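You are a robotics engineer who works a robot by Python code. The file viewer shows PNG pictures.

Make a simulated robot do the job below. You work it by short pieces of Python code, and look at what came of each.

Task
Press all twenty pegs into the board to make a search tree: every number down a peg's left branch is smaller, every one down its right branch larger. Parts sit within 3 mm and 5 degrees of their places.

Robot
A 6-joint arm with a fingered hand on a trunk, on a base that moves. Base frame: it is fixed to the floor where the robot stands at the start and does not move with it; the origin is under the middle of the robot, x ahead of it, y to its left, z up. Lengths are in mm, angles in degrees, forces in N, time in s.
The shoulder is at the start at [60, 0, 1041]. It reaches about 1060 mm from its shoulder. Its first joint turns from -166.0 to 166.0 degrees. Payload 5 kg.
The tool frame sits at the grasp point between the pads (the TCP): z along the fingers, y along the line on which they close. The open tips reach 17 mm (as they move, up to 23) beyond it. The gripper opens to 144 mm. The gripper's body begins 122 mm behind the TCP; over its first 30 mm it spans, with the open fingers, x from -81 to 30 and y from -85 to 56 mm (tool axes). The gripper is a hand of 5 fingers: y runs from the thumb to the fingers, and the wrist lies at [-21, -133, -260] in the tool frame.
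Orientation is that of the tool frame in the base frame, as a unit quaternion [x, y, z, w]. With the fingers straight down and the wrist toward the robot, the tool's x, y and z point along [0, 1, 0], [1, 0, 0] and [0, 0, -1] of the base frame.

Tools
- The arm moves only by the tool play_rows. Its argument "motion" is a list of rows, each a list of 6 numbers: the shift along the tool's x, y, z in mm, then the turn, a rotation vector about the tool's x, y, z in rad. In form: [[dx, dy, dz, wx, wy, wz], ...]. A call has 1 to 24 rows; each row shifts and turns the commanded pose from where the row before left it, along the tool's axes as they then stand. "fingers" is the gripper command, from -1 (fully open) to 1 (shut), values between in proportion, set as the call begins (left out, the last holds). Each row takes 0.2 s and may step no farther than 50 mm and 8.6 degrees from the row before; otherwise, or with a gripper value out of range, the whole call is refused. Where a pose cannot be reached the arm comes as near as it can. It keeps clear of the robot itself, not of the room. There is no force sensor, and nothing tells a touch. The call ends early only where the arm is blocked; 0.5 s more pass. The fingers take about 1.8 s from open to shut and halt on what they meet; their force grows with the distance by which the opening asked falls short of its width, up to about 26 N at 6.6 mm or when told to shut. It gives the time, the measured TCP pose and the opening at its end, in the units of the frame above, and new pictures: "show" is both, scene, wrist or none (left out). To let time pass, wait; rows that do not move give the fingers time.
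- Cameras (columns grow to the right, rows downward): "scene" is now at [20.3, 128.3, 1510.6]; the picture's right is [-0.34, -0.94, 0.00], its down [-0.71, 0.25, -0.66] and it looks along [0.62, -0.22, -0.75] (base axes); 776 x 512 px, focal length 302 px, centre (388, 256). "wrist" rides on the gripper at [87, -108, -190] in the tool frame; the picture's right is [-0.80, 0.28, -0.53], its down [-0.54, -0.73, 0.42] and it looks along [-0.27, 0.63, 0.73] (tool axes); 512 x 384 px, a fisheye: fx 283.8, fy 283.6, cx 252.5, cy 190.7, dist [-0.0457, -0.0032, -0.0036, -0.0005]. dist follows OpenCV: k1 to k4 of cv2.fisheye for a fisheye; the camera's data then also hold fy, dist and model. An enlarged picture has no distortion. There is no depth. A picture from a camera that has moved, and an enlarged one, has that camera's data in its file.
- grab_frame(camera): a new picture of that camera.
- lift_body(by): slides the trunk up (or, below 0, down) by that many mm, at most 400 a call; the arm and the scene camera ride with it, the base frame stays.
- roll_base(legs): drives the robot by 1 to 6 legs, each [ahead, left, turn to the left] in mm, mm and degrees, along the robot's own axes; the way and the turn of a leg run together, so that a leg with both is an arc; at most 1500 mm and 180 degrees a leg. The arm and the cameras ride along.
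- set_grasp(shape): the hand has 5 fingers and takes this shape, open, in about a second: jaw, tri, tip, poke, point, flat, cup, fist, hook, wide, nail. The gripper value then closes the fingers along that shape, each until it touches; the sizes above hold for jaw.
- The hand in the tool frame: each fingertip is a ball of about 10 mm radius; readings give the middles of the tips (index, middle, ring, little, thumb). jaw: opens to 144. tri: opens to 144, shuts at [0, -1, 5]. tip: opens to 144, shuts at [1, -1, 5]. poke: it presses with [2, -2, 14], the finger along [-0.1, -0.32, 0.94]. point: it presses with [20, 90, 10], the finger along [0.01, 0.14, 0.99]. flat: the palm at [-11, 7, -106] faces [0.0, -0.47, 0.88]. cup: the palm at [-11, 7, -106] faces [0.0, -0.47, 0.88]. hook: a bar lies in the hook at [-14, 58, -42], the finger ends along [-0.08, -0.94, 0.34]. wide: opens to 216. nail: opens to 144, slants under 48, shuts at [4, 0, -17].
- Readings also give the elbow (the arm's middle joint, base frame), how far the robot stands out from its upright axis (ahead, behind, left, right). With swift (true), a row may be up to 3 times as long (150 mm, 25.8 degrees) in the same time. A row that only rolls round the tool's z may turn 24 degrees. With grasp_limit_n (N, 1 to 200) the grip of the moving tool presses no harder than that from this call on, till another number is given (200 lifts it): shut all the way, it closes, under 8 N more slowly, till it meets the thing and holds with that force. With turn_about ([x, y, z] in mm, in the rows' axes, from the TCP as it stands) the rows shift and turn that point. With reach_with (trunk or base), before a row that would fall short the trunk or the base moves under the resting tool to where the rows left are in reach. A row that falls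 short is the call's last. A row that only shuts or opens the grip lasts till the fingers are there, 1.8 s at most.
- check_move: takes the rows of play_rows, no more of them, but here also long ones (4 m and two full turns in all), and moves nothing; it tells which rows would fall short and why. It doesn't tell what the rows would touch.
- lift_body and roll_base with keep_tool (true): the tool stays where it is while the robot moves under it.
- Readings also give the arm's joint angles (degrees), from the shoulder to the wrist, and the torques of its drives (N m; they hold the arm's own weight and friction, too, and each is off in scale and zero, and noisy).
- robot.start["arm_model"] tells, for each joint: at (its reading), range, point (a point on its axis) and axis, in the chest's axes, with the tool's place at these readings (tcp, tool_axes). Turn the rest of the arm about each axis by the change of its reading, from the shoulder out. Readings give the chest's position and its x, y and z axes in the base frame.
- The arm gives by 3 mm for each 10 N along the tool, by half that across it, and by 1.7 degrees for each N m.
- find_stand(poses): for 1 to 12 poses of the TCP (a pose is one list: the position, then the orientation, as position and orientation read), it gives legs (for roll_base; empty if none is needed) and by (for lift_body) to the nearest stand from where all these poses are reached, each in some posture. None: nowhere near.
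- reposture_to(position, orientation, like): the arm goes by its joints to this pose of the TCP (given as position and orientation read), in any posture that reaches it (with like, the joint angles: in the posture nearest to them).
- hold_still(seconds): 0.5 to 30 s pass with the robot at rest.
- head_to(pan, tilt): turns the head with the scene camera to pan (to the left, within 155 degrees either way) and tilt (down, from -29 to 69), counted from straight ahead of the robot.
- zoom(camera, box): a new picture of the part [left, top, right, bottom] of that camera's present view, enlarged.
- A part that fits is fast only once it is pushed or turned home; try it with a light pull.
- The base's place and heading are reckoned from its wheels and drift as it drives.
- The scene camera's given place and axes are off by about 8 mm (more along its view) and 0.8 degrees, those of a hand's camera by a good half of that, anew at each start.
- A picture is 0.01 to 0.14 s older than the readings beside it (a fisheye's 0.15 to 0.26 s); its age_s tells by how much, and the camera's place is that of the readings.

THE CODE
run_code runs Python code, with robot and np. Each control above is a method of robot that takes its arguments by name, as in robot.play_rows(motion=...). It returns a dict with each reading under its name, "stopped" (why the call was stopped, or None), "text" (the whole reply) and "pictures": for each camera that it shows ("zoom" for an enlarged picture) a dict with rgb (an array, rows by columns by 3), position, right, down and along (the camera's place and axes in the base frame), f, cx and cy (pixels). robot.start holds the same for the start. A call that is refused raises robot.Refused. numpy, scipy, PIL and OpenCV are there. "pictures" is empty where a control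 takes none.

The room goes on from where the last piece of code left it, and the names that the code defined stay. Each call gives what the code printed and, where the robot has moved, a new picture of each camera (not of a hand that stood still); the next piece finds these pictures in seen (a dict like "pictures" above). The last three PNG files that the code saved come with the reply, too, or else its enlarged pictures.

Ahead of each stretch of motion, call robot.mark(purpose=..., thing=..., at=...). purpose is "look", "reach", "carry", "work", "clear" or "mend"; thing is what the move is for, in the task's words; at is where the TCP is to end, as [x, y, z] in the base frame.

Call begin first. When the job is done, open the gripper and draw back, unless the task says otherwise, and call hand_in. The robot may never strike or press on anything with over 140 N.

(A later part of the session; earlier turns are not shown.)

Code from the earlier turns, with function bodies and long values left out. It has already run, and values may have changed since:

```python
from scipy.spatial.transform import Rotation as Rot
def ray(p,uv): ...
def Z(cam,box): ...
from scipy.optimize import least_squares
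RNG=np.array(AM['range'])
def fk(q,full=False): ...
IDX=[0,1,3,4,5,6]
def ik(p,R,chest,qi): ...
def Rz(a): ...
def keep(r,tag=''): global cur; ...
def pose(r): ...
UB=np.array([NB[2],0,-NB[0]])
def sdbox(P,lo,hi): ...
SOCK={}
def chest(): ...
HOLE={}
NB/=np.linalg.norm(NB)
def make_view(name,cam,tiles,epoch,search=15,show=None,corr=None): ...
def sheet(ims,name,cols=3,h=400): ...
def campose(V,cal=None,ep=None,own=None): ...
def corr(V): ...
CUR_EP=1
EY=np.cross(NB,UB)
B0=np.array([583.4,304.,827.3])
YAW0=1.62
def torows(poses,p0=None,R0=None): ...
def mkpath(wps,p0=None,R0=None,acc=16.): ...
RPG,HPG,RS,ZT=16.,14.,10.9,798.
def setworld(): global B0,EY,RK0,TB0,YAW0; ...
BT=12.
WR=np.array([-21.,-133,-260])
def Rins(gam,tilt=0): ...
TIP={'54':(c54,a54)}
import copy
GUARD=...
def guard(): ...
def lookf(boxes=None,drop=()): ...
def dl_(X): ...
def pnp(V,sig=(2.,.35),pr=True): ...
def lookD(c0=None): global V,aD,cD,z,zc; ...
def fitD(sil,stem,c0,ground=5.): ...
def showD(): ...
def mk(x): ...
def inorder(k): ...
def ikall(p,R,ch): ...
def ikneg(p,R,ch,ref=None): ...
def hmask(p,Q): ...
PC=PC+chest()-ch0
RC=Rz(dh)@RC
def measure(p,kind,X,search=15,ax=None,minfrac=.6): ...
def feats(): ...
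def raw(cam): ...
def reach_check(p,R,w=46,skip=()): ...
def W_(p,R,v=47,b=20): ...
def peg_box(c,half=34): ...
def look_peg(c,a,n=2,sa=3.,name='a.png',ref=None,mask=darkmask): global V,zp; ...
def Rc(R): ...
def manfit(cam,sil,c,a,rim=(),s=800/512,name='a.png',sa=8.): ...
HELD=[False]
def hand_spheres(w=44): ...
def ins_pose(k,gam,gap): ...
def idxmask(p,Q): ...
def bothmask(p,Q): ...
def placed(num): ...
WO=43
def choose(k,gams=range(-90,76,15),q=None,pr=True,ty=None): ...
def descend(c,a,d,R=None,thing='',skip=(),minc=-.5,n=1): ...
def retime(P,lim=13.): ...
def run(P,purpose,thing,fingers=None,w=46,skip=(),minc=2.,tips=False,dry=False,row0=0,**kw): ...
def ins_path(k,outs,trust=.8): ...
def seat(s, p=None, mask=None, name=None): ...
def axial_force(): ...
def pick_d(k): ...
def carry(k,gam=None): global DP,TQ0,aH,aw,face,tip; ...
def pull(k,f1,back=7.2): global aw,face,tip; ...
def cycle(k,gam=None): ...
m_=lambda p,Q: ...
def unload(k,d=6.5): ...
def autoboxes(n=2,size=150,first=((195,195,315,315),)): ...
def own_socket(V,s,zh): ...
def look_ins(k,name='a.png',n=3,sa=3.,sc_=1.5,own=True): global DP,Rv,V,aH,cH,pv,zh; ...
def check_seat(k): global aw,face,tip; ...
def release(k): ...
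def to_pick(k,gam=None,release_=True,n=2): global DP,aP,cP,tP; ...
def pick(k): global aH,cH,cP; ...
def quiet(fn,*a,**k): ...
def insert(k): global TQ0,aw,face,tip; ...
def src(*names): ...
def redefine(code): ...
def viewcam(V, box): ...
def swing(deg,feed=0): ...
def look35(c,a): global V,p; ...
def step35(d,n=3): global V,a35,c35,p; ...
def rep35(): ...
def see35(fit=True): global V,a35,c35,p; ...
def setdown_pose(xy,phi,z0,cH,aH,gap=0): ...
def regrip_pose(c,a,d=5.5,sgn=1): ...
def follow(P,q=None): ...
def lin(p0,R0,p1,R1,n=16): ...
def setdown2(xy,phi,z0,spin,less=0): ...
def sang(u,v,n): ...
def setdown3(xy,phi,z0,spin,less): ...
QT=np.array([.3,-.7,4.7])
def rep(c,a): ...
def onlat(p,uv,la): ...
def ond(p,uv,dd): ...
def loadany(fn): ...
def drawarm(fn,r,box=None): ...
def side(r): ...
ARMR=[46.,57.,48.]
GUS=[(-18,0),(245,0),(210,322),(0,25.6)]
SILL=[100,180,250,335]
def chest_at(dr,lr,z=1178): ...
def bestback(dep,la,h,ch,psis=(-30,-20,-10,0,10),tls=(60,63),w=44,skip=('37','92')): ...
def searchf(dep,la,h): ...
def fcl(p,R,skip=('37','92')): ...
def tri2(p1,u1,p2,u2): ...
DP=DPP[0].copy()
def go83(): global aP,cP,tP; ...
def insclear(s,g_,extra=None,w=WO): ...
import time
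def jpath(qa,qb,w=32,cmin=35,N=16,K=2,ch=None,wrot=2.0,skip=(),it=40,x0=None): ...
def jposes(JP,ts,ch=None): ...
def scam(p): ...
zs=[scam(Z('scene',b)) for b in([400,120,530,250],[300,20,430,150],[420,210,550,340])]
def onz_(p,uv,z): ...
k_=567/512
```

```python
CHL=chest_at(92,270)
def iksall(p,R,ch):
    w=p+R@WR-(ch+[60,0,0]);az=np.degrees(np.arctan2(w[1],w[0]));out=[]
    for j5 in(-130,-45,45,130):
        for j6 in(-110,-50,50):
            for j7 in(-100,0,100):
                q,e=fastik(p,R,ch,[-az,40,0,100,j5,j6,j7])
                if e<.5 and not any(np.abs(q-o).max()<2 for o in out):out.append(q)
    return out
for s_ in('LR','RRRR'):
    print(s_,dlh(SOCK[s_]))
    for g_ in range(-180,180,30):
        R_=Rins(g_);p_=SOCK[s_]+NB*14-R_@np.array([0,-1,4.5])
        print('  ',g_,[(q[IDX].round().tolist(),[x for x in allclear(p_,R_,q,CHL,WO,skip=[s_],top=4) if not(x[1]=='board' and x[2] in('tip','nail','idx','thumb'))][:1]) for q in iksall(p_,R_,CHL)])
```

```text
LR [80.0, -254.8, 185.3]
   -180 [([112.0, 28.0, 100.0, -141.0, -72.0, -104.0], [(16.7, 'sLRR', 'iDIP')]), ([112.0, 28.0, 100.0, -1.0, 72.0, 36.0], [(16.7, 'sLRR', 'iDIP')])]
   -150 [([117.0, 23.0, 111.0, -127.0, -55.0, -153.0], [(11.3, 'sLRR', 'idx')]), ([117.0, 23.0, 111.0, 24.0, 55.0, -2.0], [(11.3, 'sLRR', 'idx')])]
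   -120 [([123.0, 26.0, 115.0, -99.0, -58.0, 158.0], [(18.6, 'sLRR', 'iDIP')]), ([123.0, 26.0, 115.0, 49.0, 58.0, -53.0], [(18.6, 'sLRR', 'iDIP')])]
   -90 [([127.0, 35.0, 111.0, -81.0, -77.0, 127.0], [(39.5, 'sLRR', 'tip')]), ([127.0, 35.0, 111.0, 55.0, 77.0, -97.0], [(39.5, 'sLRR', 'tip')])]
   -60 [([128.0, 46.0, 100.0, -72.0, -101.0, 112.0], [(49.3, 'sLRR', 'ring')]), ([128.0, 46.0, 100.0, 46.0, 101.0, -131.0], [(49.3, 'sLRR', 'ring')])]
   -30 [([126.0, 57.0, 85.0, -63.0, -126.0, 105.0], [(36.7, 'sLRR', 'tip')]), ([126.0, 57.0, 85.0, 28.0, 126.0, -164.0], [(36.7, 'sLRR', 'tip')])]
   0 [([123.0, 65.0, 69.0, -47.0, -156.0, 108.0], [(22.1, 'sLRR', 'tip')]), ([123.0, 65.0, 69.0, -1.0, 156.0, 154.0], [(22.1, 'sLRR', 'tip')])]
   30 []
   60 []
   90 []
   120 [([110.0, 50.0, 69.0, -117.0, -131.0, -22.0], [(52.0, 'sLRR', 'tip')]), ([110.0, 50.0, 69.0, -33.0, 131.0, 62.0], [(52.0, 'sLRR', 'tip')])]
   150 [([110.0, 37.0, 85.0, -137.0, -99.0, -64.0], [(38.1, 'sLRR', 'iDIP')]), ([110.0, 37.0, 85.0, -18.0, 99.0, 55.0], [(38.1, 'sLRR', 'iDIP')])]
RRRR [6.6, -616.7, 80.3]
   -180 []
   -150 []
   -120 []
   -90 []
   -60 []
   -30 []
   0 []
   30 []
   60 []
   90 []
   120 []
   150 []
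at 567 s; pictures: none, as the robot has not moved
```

```python
WALL=440
def rodr(a,t):
    K=np.array([[0,-a[2],a[1]],[a[2],0,-a[0]],[-a[1],a[0],0]]);return np.eye(3)+np.sin(t)*K+(1-np.cos(t))*K@K
def slimsd(P,skip=()):
    Q=(P-RK0)@Rz(YAW0);T=(P-TB0)@Rz(YAW0)
    D={'table':sdbox(T,[0,-1800,ZT-25],[690,0,ZT]),'rack':sdbox(Q,[0,-631,ZT],[116,0,ZT+18])}
    Q=np.stack([(P-B0)@UB,(P-B0)@EY,(P-B0)@NB],1);D['board']=sdbox(Q,[0,-659,-BT],[358,0,0]);D['pegs']=sdbox(Q,[25,-640,0],[300,-20,28])
    D.update(back_sd(P))
    for k,(c,a) in TIP.items():
        if k not in skip:D['t'+k]=np.linalg.norm(P-(c-10*a),axis=1)-19
    return D
def cvec(q,ch,HS,skip=(),Rh=None):
    T=fk(q);Rh=np.eye(3) if Rh is None else Rh;A,an=arm_spheres(q,np.zeros(3));S=HS[0]
    P=np.vstack([S[:,:3]@T[:3,:3].T+T[:3,3],A[:,:3]])@Rh.T+ch;r=np.r_[S[:,3],A[:,3]];nm=np.array(list(HS[1])+an)
    fing=np.isin(nm,['tip','nail','idx','thumb','iDIP','tIP','peg']);arm=np.isin(nm,['shoulder','upper','elbow','fore']);body=~fing&~arm;out=[];lab=[]
    for k,d in slimsd(P,skip).items():
        d=d-r
        for gname,m in(('fing',fing),('body',body),('arm',arm)):
            i=np.argmin(np.where(m,d,1e9));out.append(d[i]);lab.append((k,nm[i],gname))
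    return np.array(out),lab
def crep(q,ch,HS,skip=(),top=3,Rh=None):
    c,lab=cvec(q,ch,HS,skip,Rh);return [(round(c[i]),lab[i][0],str(lab[i][1])) for i in np.argsort(c)[:top]]
def jopt(Q,ch,HS,cmin=30,skip=(),it=12,wq=1.5,wp=.5,wa=2.,wc=2.,Rh=None,fixed=()):
    Q=np.array(Q,float);N=len(Q);c0,c1=cvec(Q[0],ch,HS,skip,Rh)[0],cvec(Q[-1],ch,HS,skip,Rh)[0];t=np.linspace(0,1,N)
    tgt=np.minimum(cmin,np.minimum(c0[None]+t[:,None]*N*5,c1[None]+(1-t[:,None])*N*5))
    def one(q,i):return np.r_[fk(q)[:3,3],wc*np.maximum(0,tgt[i]-cvec(q,ch,HS,skip,Rh)[0]),3*np.maximum(0,q[IDX]-RNG[IDX,1]+5)+3*np.maximum(0,RNG[IDX,0]+5-q[IDX]),2*max(0,22-abs(q[5]))]
    D1=np.diff(np.eye(N),axis=0);D2=np.diff(np.eye(N),2,axis=0);DD=np.vstack([D1,wa*D2]);free=[i for i in range(1,N-1) if i not in fixed]
    def res(Q,F):return np.r_[wq*(DD@Q[:,IDX]).ravel(),wp*(DD@F[:,:3]).ravel(),F[:,3:].ravel()]
    F=np.array([one(q,i) for i,q in enumerate(Q)]);r=res(Q,F);lam=3.
    for _ in range(it):
        J=[]
        for i in free:
            for j in IDX:
                Q2=Q.copy();Q2[i,j]+=.2;F2=F.copy();F2[i]=one(Q2[i],i);J.append((res(Q2,F2)-r)/.2)
        J=np.array(J).T
        for k in range(8):
            dx=-np.linalg.solve(J.T@J+lam*np.eye(J.shape[1]),J.T@r);Q2=Q.copy();Q2[np.ix_(free,IDX)]+=dx.reshape(-1,6)
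            F2=np.array([one(q,i) for i,q in enumerate(Q2)]);r2=res(Q2,F2)
            if r2@r2<r@r:break
            lam*=5
        else:break
        gain=1-(r2@r2)/(r@r);Q,F,r=Q2,F2,r2;lam=max(lam/4,.3)
        if gain<2e-3:break
    return Q
def qrep(Q,ch,HS,skip=(),step=1,Rh=None):
    Rh=np.eye(3) if Rh is None else Rh
    for q in Q[::step]:
        T=fk(q);R_=Rh@T[:3,:3];print(np.round(dlh(Rh@T[:3,3]+ch+R_@QT)).tolist(),'tilt %.0f'%np.degrees(np.arccos(-R_[2,2])),q[IDX].round().tolist(),crep(q,ch,HS,skip,Rh=Rh))
HS=hand_spheres(46);print(ARMR,GUS,SILL,sorted(set(HS[1])))
def qback(d,la,h,tl,psi,ch,qi=None,roll=0):
    R_=Rback(tl,psi,roll=roll);q,e=fastik(D3(d,la,h)-R_@QT,R_,ch,[72,58,0,105,95,-74,-70] if qi is None else qi)
    if e>.5:print('ik',e)
    return q
Qk=[qback(69,-319,12,62,0,CHL)]
for k_ in[(110,-319,35,60,0),(170,-310,100,50,0),(220,-300,200,35,0),(245,-300,320,20,0),(230,-300,400,15,0)]:Qk.append(qback(*k_,CHL,Qk[-1]))
qrep(Qk,CHL,HS,skip=['37'])
```

```text
[46.0, 57.0, 48.0] [(-18, 0), (245, 0), (210, 322), (0, 25.6)] [100, 180, 250, 335] ['back', 'cam', 'heel', 'iDIP', 'iPIP', 'idx', 'little', 'mid', 'nail', 'ring', 'tIP', 'thumb', 'tip', 'wrist']
[69.0, -319.0, 12.0] tilt 62 [71.0, 57.0, 106.0, 95.0, -73.0, -69.0] [(-1, 'table', 'tip'), (5, 'table', 'cam'), (24, 'board', 'fore')]
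[110.0, -319.0, 35.0] tilt 60 [67.0, 53.0, 106.0, 100.0, -72.0, -73.0] [(22, 'table', 'tip'), (35, 'table', 'cam'), (42, 'board', 'little')]
[170.0, -310.0, 100.0] tilt 50 [63.0, 40.0, 111.0, 107.0, -63.0, -81.0] [(19, 'wall', 'wrist'), (37, 'wall', 'fore'), (39, 'board', 'little')]
[220.0, -300.0, 200.0] tilt 35 [63.0, 21.0, 114.0, 121.0, -52.0, -98.0] [(2, 'board', 'little'), (7, 'wall', 'cam'), (33, 'pegs', 'little')]
[245.0, -300.0, 320.0] tilt 20 [67.0, 7.0, 110.0, 147.0, -48.0, -124.0] [(18, 'wall', 'cam'), (26, 'board', 'tip'), (53, 'board', 'mid')]
[230.0, -300.0, 400.0] tilt 15 [72.0, 1.0, 104.0, 163.0, -53.0, -139.0] [(48, 'wall', 'cam'), (68, 'board', 'tip'), (114, 'board', 'mid')]
at 567 s; pictures: none, as the robot has not moved
```

```python
def resample(Qk,N):
    Qk=np.array(Qk);s_=np.r_[0,np.cumsum(np.linalg.norm(np.diff(Qk,axis=0),axis=1))];u=np.linspace(0,s_[-1],N);return np.stack([np.interp(u,s_,Qk[:,j]) for j in range(7)],1)
for k_ in[(120,-200,420,10,20),(120,-200,420,20,40),(120,-250,420,25,60),(120,-250,420,35,80)]:
    qrep([qback(*k_,CHL,Qk[-1])],CHL,HS)
qT=qback(120,-250,420,25,50,CHL,Qk[-1]);qH=qback(112,-319,32,60,0,CHL)
t0=time.time();Q37=jopt(resample([qT,qback(245,-300,330,20,30,CHL,Qk[-1]),qback(225,-300,200,35,20,CHL,Qk[3]),Qk[2],qH],18),CHL,HS,cmin=40,skip=['37'],it=10);print(time.time()-t0)
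qrep(Q37,CHL,HS,['37'])
```

```text
ik 203.84380859802692
[-7.0, -196.0, 478.0] tilt 30 [97.0, -23.0, 120.0, 164.0, -43.0, -172.0] [(115, 'sill', 'shoulder'), (196, 'wall', 'elbow'), (198, 'board', 'shoulder')]
ik 302.04352365622765
[-23.0, -191.0, 482.0] tilt 29 [104.0, -30.0, 129.0, 164.0, -26.0, -172.0] [(115, 'sill', 'shoulder'), (172, 'wall', 'elbow'), (198, 'board', 'shoulder')]
ik 418.8079035799495
[-34.0, -260.0, 486.0] tilt 33 [108.0, -22.0, 128.0, 164.0, -7.0, -172.0] [(115, 'sill', 'shoulder'), (180, 'wall', 'elbow'), (198, 'board', 'shoulder')]
ik 1.2620481199107603
[120.0, -250.0, 420.0] tilt 35 [109.0, -9.0, 116.0, 33.0, 69.0, -155.0] [(92, 'board', 'tip'), (115, 'pegs', 'tip'), (115, 'sill', 'shoulder')]
ik 351.0930587608262
ik 47.57888946821638
4.505306720733643
[-20.0, -254.0, 478.0] tilt 30 [105.0, -22.0, 127.0, 164.0, -13.0, -172.0] [(115, 'sill', 'shoulder'), (184, 'wall', 'elbow'), (198, 'board', 'shoulder')]
[29.0, -262.0, 462.0] tilt 28 [98.0, -21.0, 126.0, 159.0, -18.0, -167.0] [(115, 'sill', 'shoulder'), (178, 'pegs', 'tip'), (195, 'board', 'tip')]
[77.0, -269.0, 446.0] tilt 27 [92.0, -19.0, 126.0, 154.0, -21.0, -162.0] [(115, 'sill', 'shoulder'), (143, 'pegs', 'tip'), (151, 'board', 'tip')]
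[124.0, -276.0, 430.0] tilt 26 [86.0, -17.0, 125.0, 149.0, -22.0, -157.0] [(109, 'board', 'tip'), (115, 'pegs', 'tip'), (115, 'sill', 'shoulder')]
[168.0, -282.0, 413.0] tilt 26 [80.0, -15.0, 125.0, 144.0, -23.0, -152.0] [(73, 'board', 'tip'), (98, 'pegs', 'tip'), (115, 'sill', 'shoulder')]
[209.0, -287.0, 394.0] tilt 26 [75.0, -11.0, 124.0, 139.0, -24.0, -147.0] [(47, 'board', 'tip'), (96, 'pegs', 'tip'), (96, 'wall', 'cam')]
[242.0, -290.0, 371.0] tilt 27 [71.0, -8.0, 123.0, 134.0, -24.0, -142.0] [(39, 'board', 'tip'), (69, 'wall', 'cam'), (97, 'pegs', 'tip')]
[265.0, -293.0, 343.0] tilt 29 [67.0, -4.0, 123.0, 128.0, -25.0, -138.0] [(36, 'board', 'tip'), (49, 'wall', 'cam'), (93, 'wall', 'idx')]
[271.0, -296.0, 310.0] tilt 32 [65.0, 1.0, 123.0, 121.0, -27.0, -134.0] [(38, 'board', 'tip'), (40, 'wall', 'cam'), (78, 'wall', 'idx')]
[265.0, -298.0, 275.0] tilt 35 [64.0, 6.0, 122.0, 115.0, -29.0, -129.0] [(39, 'wall', 'cam'), (42, 'board', 'tIP'), (62, 'board', 'ring')]
[254.0, -301.0, 239.0] tilt 39 [64.0, 11.0, 122.0, 110.0, -32.0, -125.0] [(39, 'wall', 'cam'), (43, 'board', 'little'), (53, 'board', 'tIP')]
[239.0, -304.0, 203.0] tilt 42 [64.0, 17.0, 121.0, 106.0, -36.0, -119.0] [(39, 'board', 'little'), (41, 'wall', 'cam'), (61, 'wall', 'fore')]
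[222.0, -306.0, 168.0] tilt 45 [64.0, 23.0, 119.0, 102.0, -40.0, -112.0] [(37, 'board', 'heel'), (38, 'wall', 'wrist'), (57, 'wall', 'fore')]
[202.0, -309.0, 136.0] tilt 48 [64.0, 29.0, 117.0, 100.0, -45.0, -105.0] [(38, 'wall', 'wrist'), (38, 'board', 'heel'), (56, 'wall', 'fore')]
[179.0, -312.0, 107.0] tilt 51 [65.0, 35.0, 115.0, 100.0, -51.0, -97.0] [(38, 'wall', 'wrist'), (49, 'board', 'heel'), (57, 'wall', 'fore')]
[157.0, -314.0, 81.0] tilt 54 [65.0, 41.0, 112.0, 100.0, -58.0, -89.0] [(39, 'wall', 'wrist'), (50, 'board', 'little'), (57, 'wall', 'fore')]
[134.0, -317.0, 56.0] tilt 57 [66.0, 47.0, 109.0, 100.0, -65.0, -81.0] [(42, 'wall', 'wrist'), (42, 'table', 'tip'), (48, 'board', 'little')]
[112.0, -319.0, 32.0] tilt 60 [67.0, 54.0, 106.0, 100.0, -72.0, -73.0] [(19, 'table', 'tip'), (32, 'table', 'cam'), (45, 'board', 'little')]
at 567 s; pictures: none, as the robot has not moved
```

```python
for k_ in[(190,-320,400,20,0),(190,-320,400,25,10),(170,-330,410,30,10),(170,-330,410,35,0),(170,-330,410,35,-15),(170,-330,410,40,-15)]:
    qrep([qback(*k_,CHL,Q37[6])],CHL,HS)
robot.mark(purpose='look',thing='the free room to the right',at=PC.round(1).tolist())
r=keep(robot.head_to(pan=-75,tilt=52));print(r['text'][:200])
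```

```text
[190.0, -320.0, 400.0] tilt 20 [75.0, 4.0, 102.0, 159.0, -53.0, -141.0] [(61, 'board', 'tip'), (73, 'wall', 'cam'), (103, 'pegs', 'tip')]
[190.0, -320.0, 400.0] tilt 25 [74.0, 2.0, 105.0, 157.0, -47.0, -152.0] [(61, 'board', 'tip'), (82, 'wall', 'cam'), (101, 'pegs', 'tip')]
[170.0, -330.0, 410.0] tilt 30 [75.0, 3.0, 104.0, 151.0, -48.0, -150.0] [(75, 'board', 'tip'), (90, 'wall', 'cam'), (104, 'pegs', 'tip')]
[170.0, -330.0, 410.0] tilt 35 [70.0, 8.0, 100.0, 145.0, -62.0, -132.0] [(57, 'wall', 'cam'), (75, 'board', 'tip'), (94, 'wall', 'fore')]
[170.0, -330.0, 410.0] tilt 35 [68.0, 15.0, 90.0, 151.0, -79.0, -117.0] [(34, 'wall', 'cam'), (65, 'wall', 'fore'), (73, 'board', 'tip')]
[170.0, -330.0, 410.0] tilt 40 [66.0, 17.0, 89.0, 149.0, -83.0, -115.0] [(25, 'wall', 'wrist'), (46, 'wall', 'fore'), (73, 'board', 'tip')]
time_s: 569.9
position: [592.5, 41.3, 888.0]
orientation: [0.808, 0.362, 0.427, 0.183]
opening: 31.2
shape: tip
fingertips: [[1.1, 20.8, 5.5], [-12.0, -4.0, -82.8], [-35.8, -5.8, -93.4], [-53.6, -6.8,
at 570 s; pictures: scene, wrist
```

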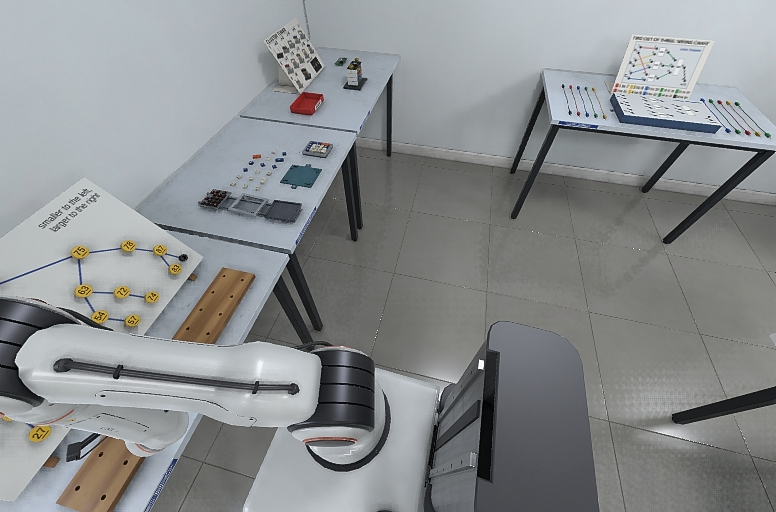

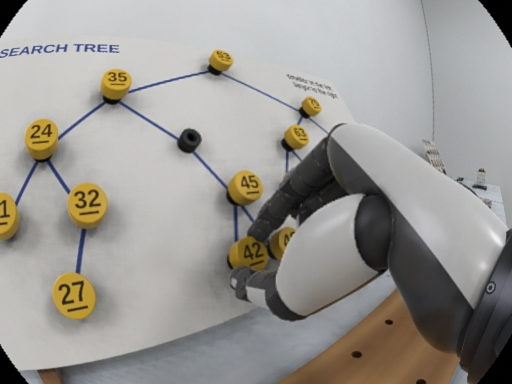

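```python
for z_ in(1163,1178):print(z_,bestback(61,-478.7,15,chest_at(92,265,z_),psis=(-12,-7,-2)))
qT=qback(170,-330,410,30,0,CHL,Q37[6]);qrep([qT],CHL,HS)
qs,e=ik(PC+NB*60+DP,RC,chest(),cur['joint angles'])
HS=hand_spheres(46)
Qt=jopt(resample([qs,qT],16),chest(),HS,cmin=70,it=8);qrep(Qt,chest(),HS)
def sceneview(name,boxes,search=12,ep=None):
    tiles=[Z('scene',b) for b in boxes];Vv=make_view(name,'scene',tiles,1,search,corr=corr)
    return Vv,tiles
Vs,ts_=sceneview('S',[[60,215,200,345],[150,250,270,350],[50,400,170,510]]);sheet(Vs['ims'],'a.png',3,520);print({k:(m['shift'].round(1).tolist(),round(m['good'],2)) for k,m in Vs['meas'].items()})
```

```text
1163 ([(13.9, 'board', 'little'), (17.4, 'gusR', 'idx')], 63, -12, [75.0, 76.0, 57.0, 118.0, -77.0, -102.0])
1178 ([(13.9, 'board', 'little'), (17.4, 'gusR', 'idx')], 63, -12, [75.0, 78.0, 56.0, 118.0, -77.0, -102.0])
[170.0, -330.0, 410.0] tilt 30 [72.0, 6.0, 100.0, 150.0, -59.0, -136.0] [(68, 'wall', 'cam'), (75, 'board', 'tip'), (106, 'pegs', 'tip')]
[-52.0, -268.0, 121.0] tilt 56 [-19.0, 45.0, 132.0, 74.0, -100.0, 63.0] [(42, 'pegs', 'tip'), (70, 'board', 'tip'), (72, 'rack', 'tip')]
[-80.0, -322.0, 132.0] tilt 51 [-18.0, 40.0, 135.0, 80.0, -98.0, 49.0] [(70, 'pegs', 'tip'), (78, 'rack', 'tip'), (96, 'table', 'tip')]
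[-110.0, -374.0, 144.0] tilt 48 [-17.0, 36.0, 138.0, 87.0, -96.0, 36.0] [(89, 'rack', 'tip'), (103, 'pegs', 'tip'), (107, 'table', 'tip')]
[-143.0, -426.0, 156.0] tilt 46 [-14.0, 31.0, 139.0, 93.0, -94.0, 22.0] [(102, 'rack', 'tip'), (120, 'table', 'tip'), (138, 'pegs', 'tip')]
[-177.0, -475.0, 171.0] tilt 44 [-11.0, 27.0, 139.0, 99.0, -92.0, 8.0] [(117, 'rack', 'tip'), (135, 'table', 'tip'), (176, 'pegs', 'tip')]
[-214.0, -522.0, 186.0] tilt 44 [-6.0, 23.0, 138.0, 105.0, -90.0, -5.0] [(136, 'rack', 'tip'), (151, 'table', 'tip'), (196, 'rack', 'cam')]
[-252.0, -567.0, 202.0] tilt 43 [-0.0, 20.0, 136.0, 111.0, -88.0, -19.0] [(164, 'rack', 'tip'), (169, 'table', 'tip'), (212, 'rack', 'cam')]
[-291.0, -609.0, 219.0] tilt 42 [7.0, 16.0, 134.0, 116.0, -85.0, -32.0] [(194, 'table', 'tip'), (198, 'rack', 'tip'), (232, 'rack', 'cam')]
[-332.0, -648.0, 238.0] tilt 41 [14.0, 13.0, 131.0, 121.0, -83.0, -45.0] [(226, 'table', 'tip'), (237, 'rack', 'tip'), (256, 'rack', 'cam')]
[-373.0, -686.0, 257.0] tilt 40 [23.0, 10.0, 127.0, 125.0, -81.0, -59.0] [(263, 'table', 'tip'), (279, 'rack', 'tip'), (285, 'rack', 'cam')]
[-416.0, -722.0, 278.0] tilt 38 [31.0, 8.0, 123.0, 130.0, -78.0, -72.0] [(303, 'table', 'tip'), (319, 'rack', 'cam'), (325, 'pegs', 'cam')]
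[-458.0, -756.0, 300.0] tilt 37 [40.0, 7.0, 119.0, 134.0, -75.0, -85.0] [(346, 'table', 'tip'), (358, 'rack', 'cam'), (369, 'table', 'cam')]
[-502.0, -789.0, 322.0] tilt 35 [49.0, 6.0, 114.0, 138.0, -72.0, -98.0] [(391, 'table', 'tip'), (402, 'rack', 'cam'), (407, 'table', 'cam')]
[-546.0, -822.0, 346.0] tilt 33 [57.0, 6.0, 109.0, 142.0, -68.0, -110.0] [(438, 'table', 'tip'), (449, 'table', 'cam'), (452, 'rack', 'cam')]
[-591.0, -854.0, 370.0] tilt 32 [65.0, 6.0, 104.0, 146.0, -63.0, -123.0] [(462, 'table', 'shoulder'), (487, 'table', 'tip'), (494, 'table', 'cam')]
[-637.0, -885.0, 394.0] tilt 30 [72.0, 6.0, 100.0, 150.0, -59.0, -136.0] [(462, 'table', 'shoulder'), (494, 'rack', 'shoulder'), (536, 'table', 'tip')]
Traceback (most recent call last):
  File "code24", line 76, in make_view
    m=measure(p,kind,X,search)
  File "code160", line 3, in measure
    return _measure(p,'p',X,search,NB,minfrac) if kind=='q' else _measure(p,kind,X,search,ax,minfrac)
                                                                 ~~~~~~~~^^^^^^^^^^^^^^^^^^^^^^^^^^^^
  File "code24", line 42, in measure
    P,N=outline(proj(p,model(kind,X,ax)));key='C'+('p' if kind=='i' else kind)
                       ~~~~~^^^^^^^^^^^
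  File "code59", line 3, in model
    if kind=='s': return np.vstack([circ(X,NB,RS),circ(X-NB*HS,NB,RS)])
                                                         ~~^~~
ValueError: setting an array element with a sequence. The requested array has an inhomogeneous shape after 2 dimensions. The detected shape was (2, 131) + inhomogeneous part.
at 570 s; pictures: 1157_zoom.png, 1158_zoom.png, 1159_zoom.png
```

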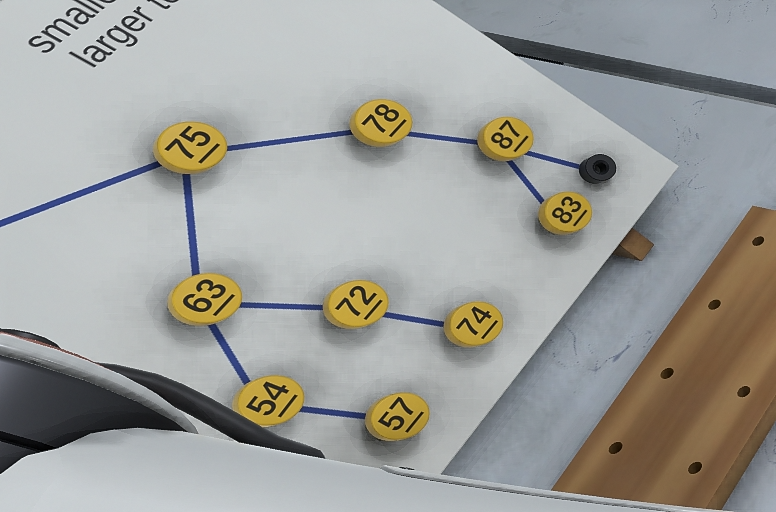

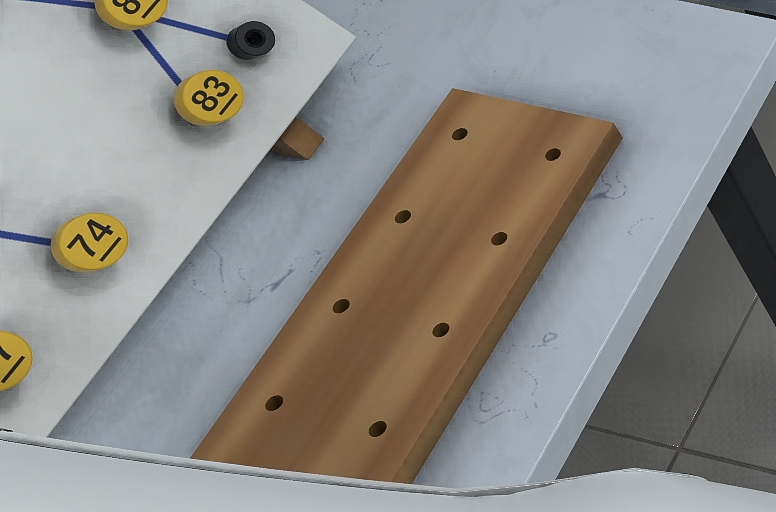

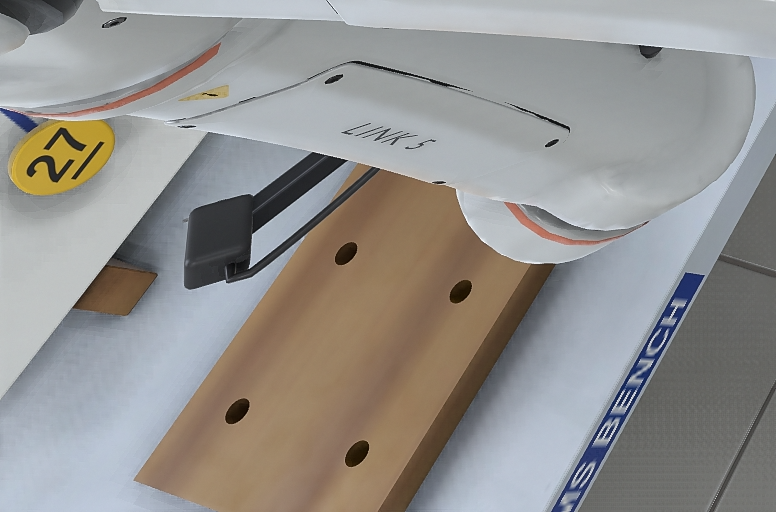

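```python
import linecache,re
print(list(GUARD.keys()))
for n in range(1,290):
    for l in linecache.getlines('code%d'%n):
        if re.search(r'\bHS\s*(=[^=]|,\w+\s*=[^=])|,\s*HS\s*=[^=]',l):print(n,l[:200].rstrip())
```

```text
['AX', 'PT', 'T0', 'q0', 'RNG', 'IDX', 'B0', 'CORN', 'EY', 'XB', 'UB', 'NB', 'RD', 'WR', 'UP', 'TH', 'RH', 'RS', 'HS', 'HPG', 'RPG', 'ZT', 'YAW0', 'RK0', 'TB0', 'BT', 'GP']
at 570 s; pictures: none, as the robot has not moved
```

```python
guard();print(HS);HSP=hand_spheres(46)
def sloc(boxes,search=12,pre=None,name='a.png',free=(30,30,2.),nuis=(2.,.12),cam='scene',tiles=None):
    # finds the shift and turn (about the chest) that takes the reckoned camera pose onto the map
    tiles=[Z(cam,b) for b in boxes] if tiles is None else tiles;c0=chest();x=np.zeros(9) if pre is None else np.r_[pre,np.zeros(6)]
    def cam_(Vv,x):
        p,R=campose(Vv);Q=Rz(x[2]);N_=Rot.from_rotvec(np.radians(x[6:9])).as_matrix();return Q@(p-c0)+c0+[x[0],x[1],0]+x[3:6],N_@Q@R
    for sr in(search,3):
        def cr(Vv):
            p,R=cam_(Vv,x);return dict(position=p,right=R[:,0],down=R[:,1],along=R[:,2])
        Vv=make_view('S',cam,tiles,1,sr,corr=cr);ks=[k for k,m in Vv['meas'].items() if m['good']>.65 and abs(m['dr'])<1.2];F_=feats();X=np.array([F_[k][1] for k in ks]);n=np.array([Vv['meas'][k]['n'] for k in ks])
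        def e_(x):
            p,R=cam_(Vv,x);C=(X-p)@R;return (C[:,:2]/C[:,2:]-n)*C[:,2:]
        s_=least_squares(lambda x:np.r_[e_(x).ravel()/.4,x[:3]/free,x[3:6]/nuis[0],x[6:]/nuis[1]],x,loss='soft_l1');x=s_.x
    sd=np.sqrt(np.diag(np.linalg.inv(s_.jac.T@s_.jac)));e=np.linalg.norm(e_(x),axis=1)
    print(len(ks),'marks, shift/turn',x[:3].round(2).tolist(),'sd',sd[:3].round(2).tolist(),'rest',x[3:].round(2).tolist(),'res med %.2f max %.2f'%(np.median(e),e.max()))
    if name:sheet(Vv['ims'],name,3,512)
    return x,tiles
xs,ts_=sloc([[60,215,200,345],[150,250,270,350],[0,400,170,510]])
```

```text
Traceback (most recent call last):
  File "code303", line 1, in <module>
    guard();print(HS);HSP=hand_spheres(46)
    ~~~~~^^
  File "code131", line 6, in guard
    if not np.array_equal(np.asarray(globals()[n]),np.asarray(v)):print('RESTORED',n);globals()[n]=copy.deepcopy(v)
                          ~~~~~~~~~~^^^^^^^^^^^^^^
ValueError: setting an array element with a sequence. The requested array has an inhomogeneous shape after 2 dimensions. The detected shape was (2, 131) + inhomogeneous part.
at 570 s; pictures: none, as the robot has not moved
```

```python
HS=copy.deepcopy(GUARD['HS']);guard();print(HS);HSP=hand_spheres(46)
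def sloc(boxes,search=12,pre=None,name='a.png',free=(30,30,2.),nuis=(2.,.12),cam='scene',tiles=None):
    # finds the shift and turn (about the chest) that takes the reckoned camera pose onto the map
    tiles=[Z(cam,b) for b in boxes] if tiles is None else tiles;c0=chest();x=np.zeros(9) if pre is None else np.r_[pre,np.zeros(6)]
    def cam_(Vv,x):
        p,R=campose(Vv);Q=Rz(x[2]);N_=Rot.from_rotvec(np.radians(x[6:9])).as_matrix();return Q@(p-c0)+c0+[x[0],x[1],0]+x[3:6],N_@Q@R
    for sr in(search,3):
        def cr(Vv):
            p,R=cam_(Vv,x);return dict(position=p,right=R[:,0],down=R[:,1],along=R[:,2])
        Vv=make_view('S',cam,tiles,1,sr,corr=cr);ks=[k for k,m in Vv['meas'].items() if m['good']>.65 and abs(m['dr'])<1.2];F_=feats();X=np.array([F_[k][1] for k in ks]);n=np.array([Vv['meas'][k]['n'] for k in ks])
        def e_(x):
            p,R=cam_(Vv,x);C=(X-p)@R;return (C[:,:2]/C[:,2:]-n)*C[:,2:]
        s_=least_squares(lambda x:np.r_[e_(x).ravel()/.4,x[:3]/free,x[3:6]/nuis[0],x[6:]/nuis[1]],x,loss='soft_l1');x=s_.x
    sd=np.sqrt(np.diag(np.linalg.inv(s_.jac.T@s_.jac)));e=np.linalg.norm(e_(x),axis=1)
    print(len(ks),'marks, shift/turn',x[:3].round(2).tolist(),'sd',sd[:3].round(2).tolist(),'rest',x[3:].round(2).tolist(),'res med %.2f max %.2f'%(np.median(e),e.max()))
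    if name:sheet(Vv['ims'],name,3,512)
    return x,tiles
xs,ts_=sloc([[60,215,200,345],[150,250,270,350],[0,400,170,510]])
```

```text
14.0
23 marks, shift/turn [-0.27, -0.05, -0.08] sd [2.29, 2.62, 0.13] rest [-0.0, -0.0, 0.35, -0.0, 0.01, -0.0] res med 0.05 max 0.70
at 570 s; pictures: none, as the robot has not moved
```

```python
def qw_(Q,v=47,b=20,ch=None,Rh=None):
    ch=chest() if ch is None else ch;Rh=np.eye(3) if Rh is None else Rh
    return [W_(Rh@fk(q)[:3,3]+ch,Rh@fk(q)[:3,:3],v,b) for q in Q]
release('42')
W=[(PC+NB*30,RC,30,15)]+qw_(Qt[1::2]);P=retime(mkpath(W))
cm=robot.check_move(motion=torows([(w[0],w[1]) for w in W]));print(cm['text'][:300])
run(P,'clear','peg 42',w=WO,skip=['LRRL'],minc=5)
```

```text
t 571.0 pos [592.8  41.6 888.9] err [2.6 0.1 0.9] ang 0.42 open 42.5 q [-17.  52. 122.  70. -96.  60.] chest z 1165.3
every row is in reach
fingertips at the last pose, as now bent (base frame): [[-4.0, -629.0, 1195.0], [25.0, -593.0, 1272.0], [10.0, -590.0, 1293.0], [0.0, -589.0, 1309.0], [-6.0, -567.0, 1197.0]]
23 rows; ik err 0.0 max dq [ 7.  5.  4.  5.  4. 11.] min|J6| 59 end [  72.    6.  100.  150.  -59. -136.] 
   clear [(17.0, 'sLRRR', 'tip', 0), (21.6, 'sLRR', 'nail', 0), (33.3, 'board', 'tip', 0), (76.8, 'sRLL', 'nail', 2)]
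t 576.8 pos [  -2.9 -600.9 1198.4] err [ 5.6 -4.3  2.2] ang 0.70 open 44.0 q [  71.    7.   99.  150.  -60. -135.] chest z 1164.0
at 577 s; pictures: scene, wrist
```

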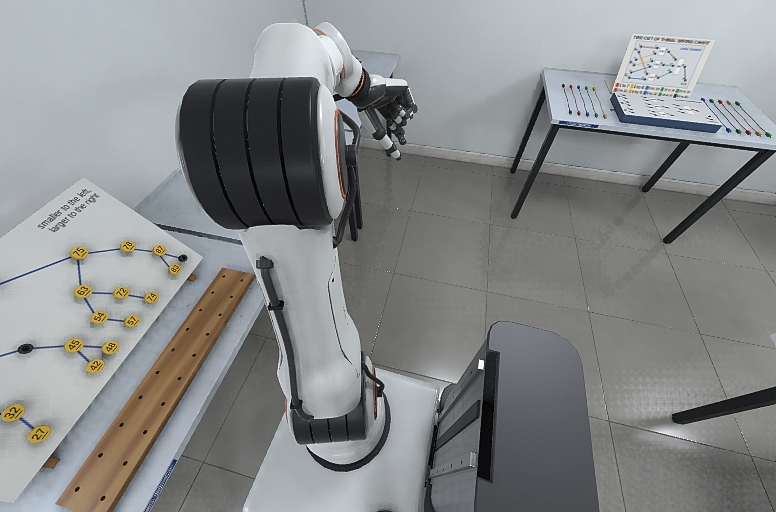

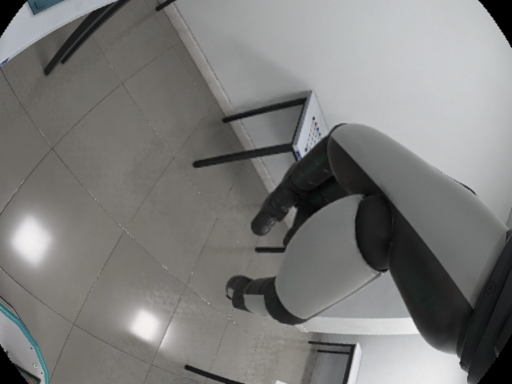

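```python
def legs_to(pts,head=None):
    b=np.array([*cur['robot x, y, heading'][:2],0.]);h=cur['robot x, y, heading'][2];L=[]
    for d_,l_ in pts:
        X=D3(d_,l_,0);X[2]=0;v=Rz(-h)@(X-b);L.append([round(float(v[0]),1),round(float(v[1]),1),0]);b=X
    return L
L=legs_to([(-480,430),(-20,430)]);print(L)
dv=D3(-20,430,0)-np.array([*cur['robot x, y, heading'][:2],0.]);dv[2]=0
robot.mark(purpose='reach',thing='peg 37 behind the board',at=(PC+dv).round(1).tolist())
r=keep(robot.roll_base(legs=L));print(r['text'])
```

```text
[[201.3, 725.9, 0], [459.6, 19.0, 0]]
time_s: 583.4
position: [652.9, 160.6, 1200.7]
orientation: [0.964, 0.022, -0.263, 0.005]
opening: 44.0
shape: tip
fingertips: [[-0.5, 31.2, 5.1], [-11.3, -6.6, -66.4], [-36.4, -10.2, -78.9], [-51.2, -11.7, -87.6], [-0.4, -33.0, 4.1]]
joint angles: [70.6, 7.2, 0.0, 98.6, 149.7, -59.9, -134.7]
joint torques: [0.11, -23.58, 0.04, -15.94, -1.83, 0.32, -0.03]
elbow: [625.7, 680.8, 1510.4]
trunk travel left (down, up): [-574.0, 16.0]
robot x, y, heading: [533.9, 762.5, 0.1]
stands out: [319.0, 319.0, 319.0, 666.0]
chest position: [535.2, 759.1, 1162.8]
chest axes: [[1.0, 0.0035, 0.0004], [-0.0035, 1.0, 0.0009], [-0.0004, -0.0009, 1.0]]
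head pan, tilt: [-74.9, 51.9]
at 583 s; pictures: scene, wrist
```

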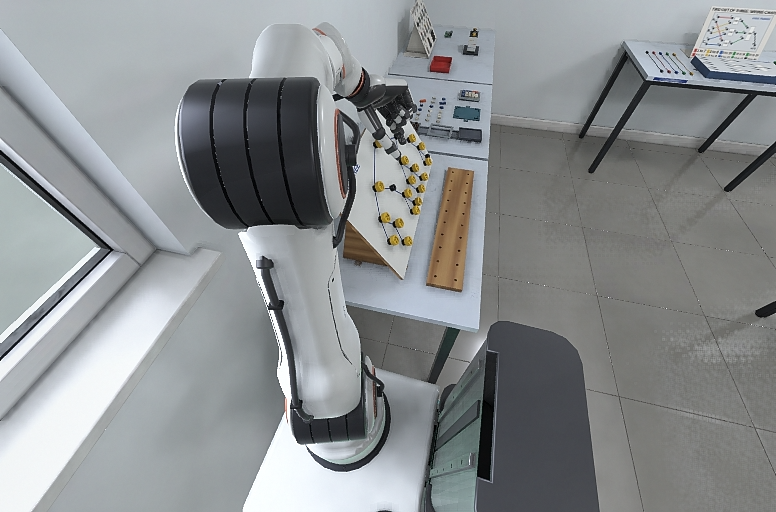

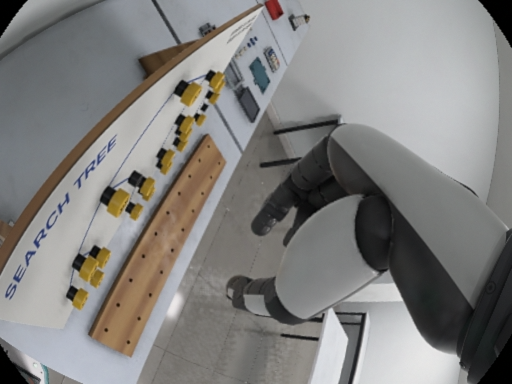

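```python
xs,ts_=sloc([[365,150,485,230],[365,205,485,295]],search=22)
print(dlh(chest()))
sheet([t['rgb'] for t in ts_],'b.png',2,512)
zb=Z('scene',[320,230,480,390])
```

```text
36 marks, shift/turn [-1.07, -7.71, -0.54] sd [2.12, 2.05, 0.12] rest [-0.0, -0.03, 0.18, 0.0, 0.01, -0.0] res med 0.07 max 0.56
[-37.9, 451.2, 362.7]
at 583 s; pictures: a.png, b.png
```

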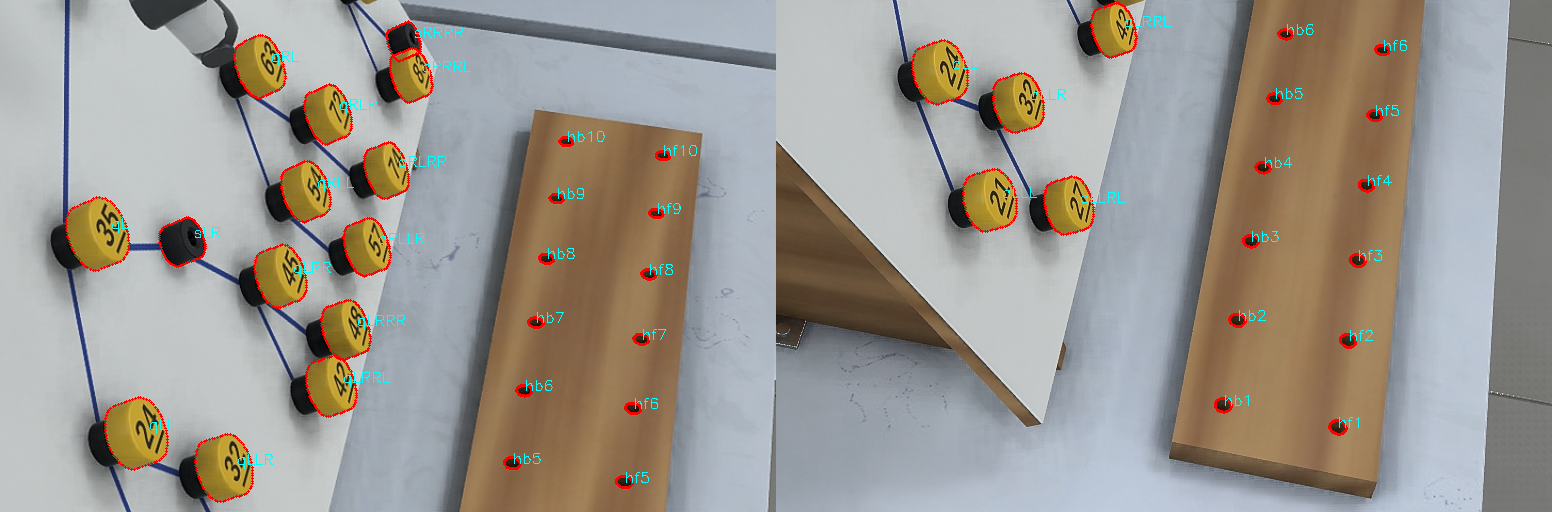

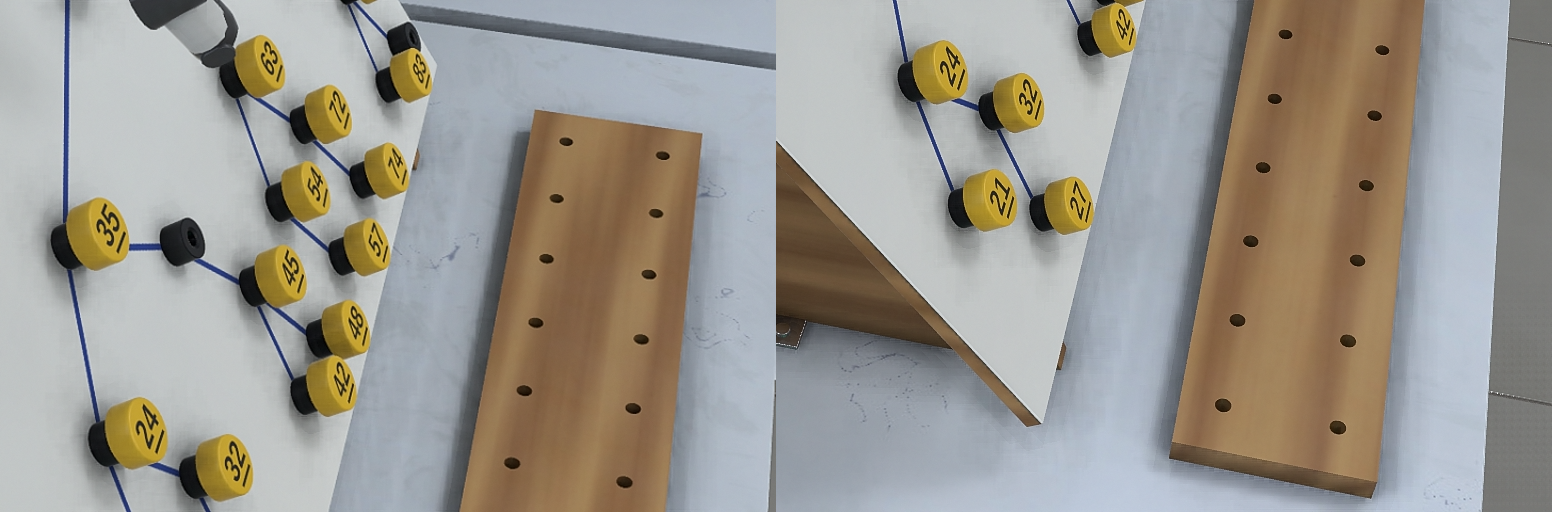

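```python
b=chest()+[xs[0],xs[1],0];X=D3(90,268,0);v=Rz(-(0.15+xs[2]))@(X-b);L=[[round(float(v[0]),1),round(float(v[1]),1),0]];print(L)
robot.mark(purpose='reach',thing='peg 37 behind the board',at=(np.array(cur['position'])+[L[0][0],L[0][1],0]).round(1).tolist())
r=keep(robot.roll_base(legs=L));print(r['stopped'],r['position'],r['robot x, y, heading'],r['chest position'],r['chest axes'],r['joint angles'])
```

```text
[[136.4, -170.1, 0]]
None [793.5, -10.4, 1198.6] [672.4, 586.2, 0.2] [672.3, 586.5, 1164.3] [[0.9999, 0.0104, 0.0], [-0.0104, 0.9999, 0.0011], [0.0, -0.0011, 1.0]] [70.6, 7.3, 0.0, 98.6, 149.8, -59.9, -134.8]
at 585 s; pictures: scene, wrist
```

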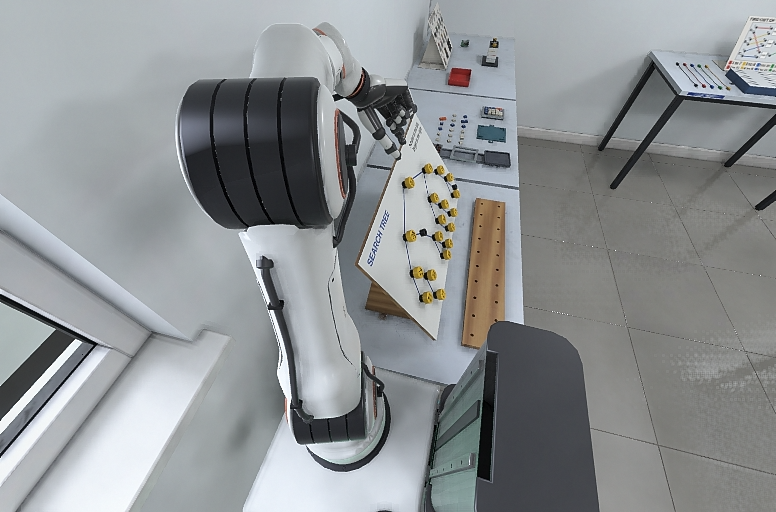

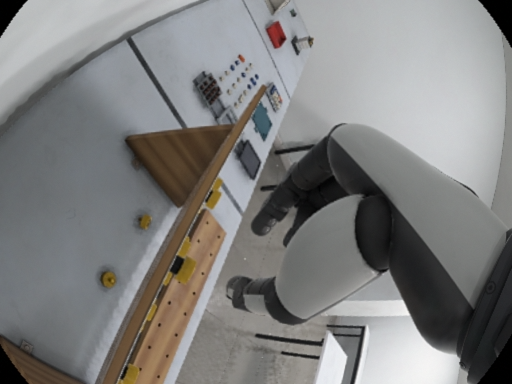

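```python
xs,ts_=sloc([[395,155,515,250],[395,240,525,350]],search=16,pre=xs[:3])
xw,tw_=sloc([[130,200,230,300],[110,280,210,380]],search=16,pre=xs[:3],cam='wrist',nuis=(3.,.4),name='b.png')
z37=Z('wrist',[78,250,138,310]);z92=Z('wrist',[115,192,175,252]);sheet([z37['rgb'],z92['rgb']],'c.png',2,700)
print(dlh(chest()+[xs[0],xs[1],0]))
```

```text
39 marks, shift/turn [-4.28, -7.91, -0.54] sd [2.08, 2.04, 0.12] rest [-0.02, -0.03, 0.69, 0.02, -0.0, -0.0] res med 0.06 max 0.66
14 marks, shift/turn [-1.47, -5.49, -0.65] sd [5.01, 3.83, 0.41] rest [-0.01, -0.05, 1.17, -0.08, 0.08, -0.02] res med 0.08 max 0.71
[88.6, 266.2, 364.2]
at 585 s; pictures: a.png, b.png, c.png
```

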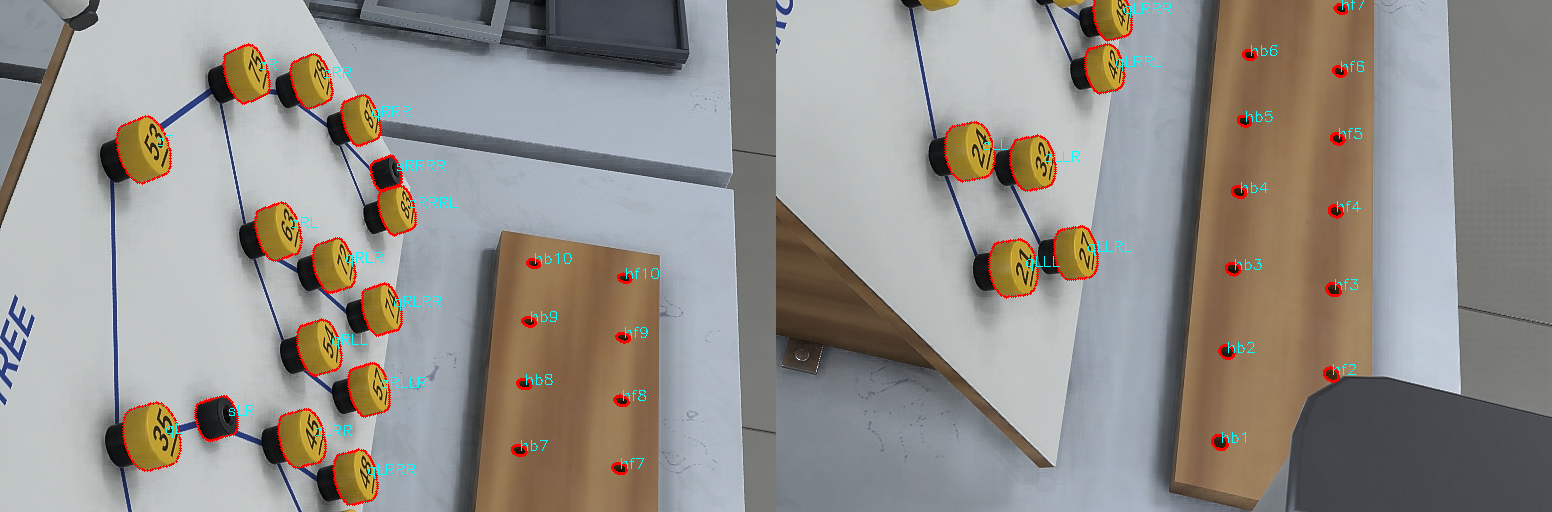

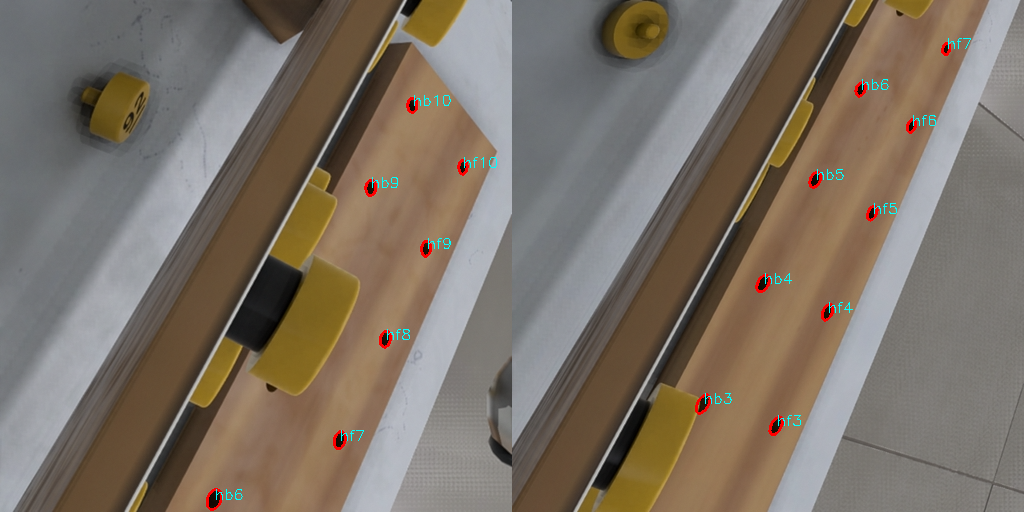

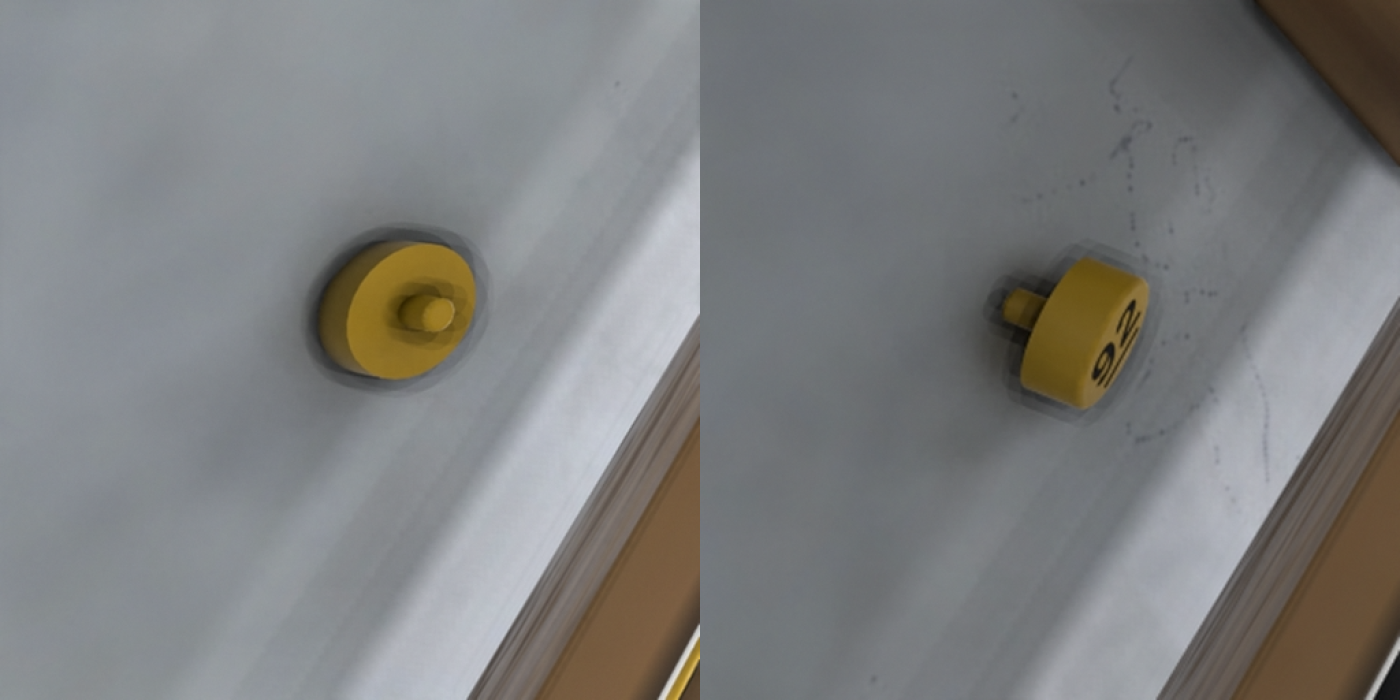

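```python
cm=robot.check_move(motion=[[0,0,0,0,0,0]]);print(cm['text'])
p_,R_=pose(cur);print((np.array(cur['fingertips'])@R_.T+p_).round(1).tolist())
print(CUR_EP,cur['chest axes'])
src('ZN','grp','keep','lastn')
```

```text
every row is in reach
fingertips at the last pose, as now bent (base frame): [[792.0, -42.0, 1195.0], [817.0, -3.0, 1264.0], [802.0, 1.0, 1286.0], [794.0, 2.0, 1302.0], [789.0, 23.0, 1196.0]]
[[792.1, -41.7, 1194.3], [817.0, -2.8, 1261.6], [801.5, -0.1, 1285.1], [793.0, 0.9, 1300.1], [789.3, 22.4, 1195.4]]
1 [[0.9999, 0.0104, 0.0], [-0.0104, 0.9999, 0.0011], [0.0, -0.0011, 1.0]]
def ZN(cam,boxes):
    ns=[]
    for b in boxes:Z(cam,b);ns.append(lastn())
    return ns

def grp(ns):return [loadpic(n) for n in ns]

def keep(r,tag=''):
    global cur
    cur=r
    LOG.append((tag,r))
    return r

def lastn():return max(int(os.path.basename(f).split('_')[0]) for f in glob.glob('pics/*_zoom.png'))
at 585 s; pictures: scene, wrist
```

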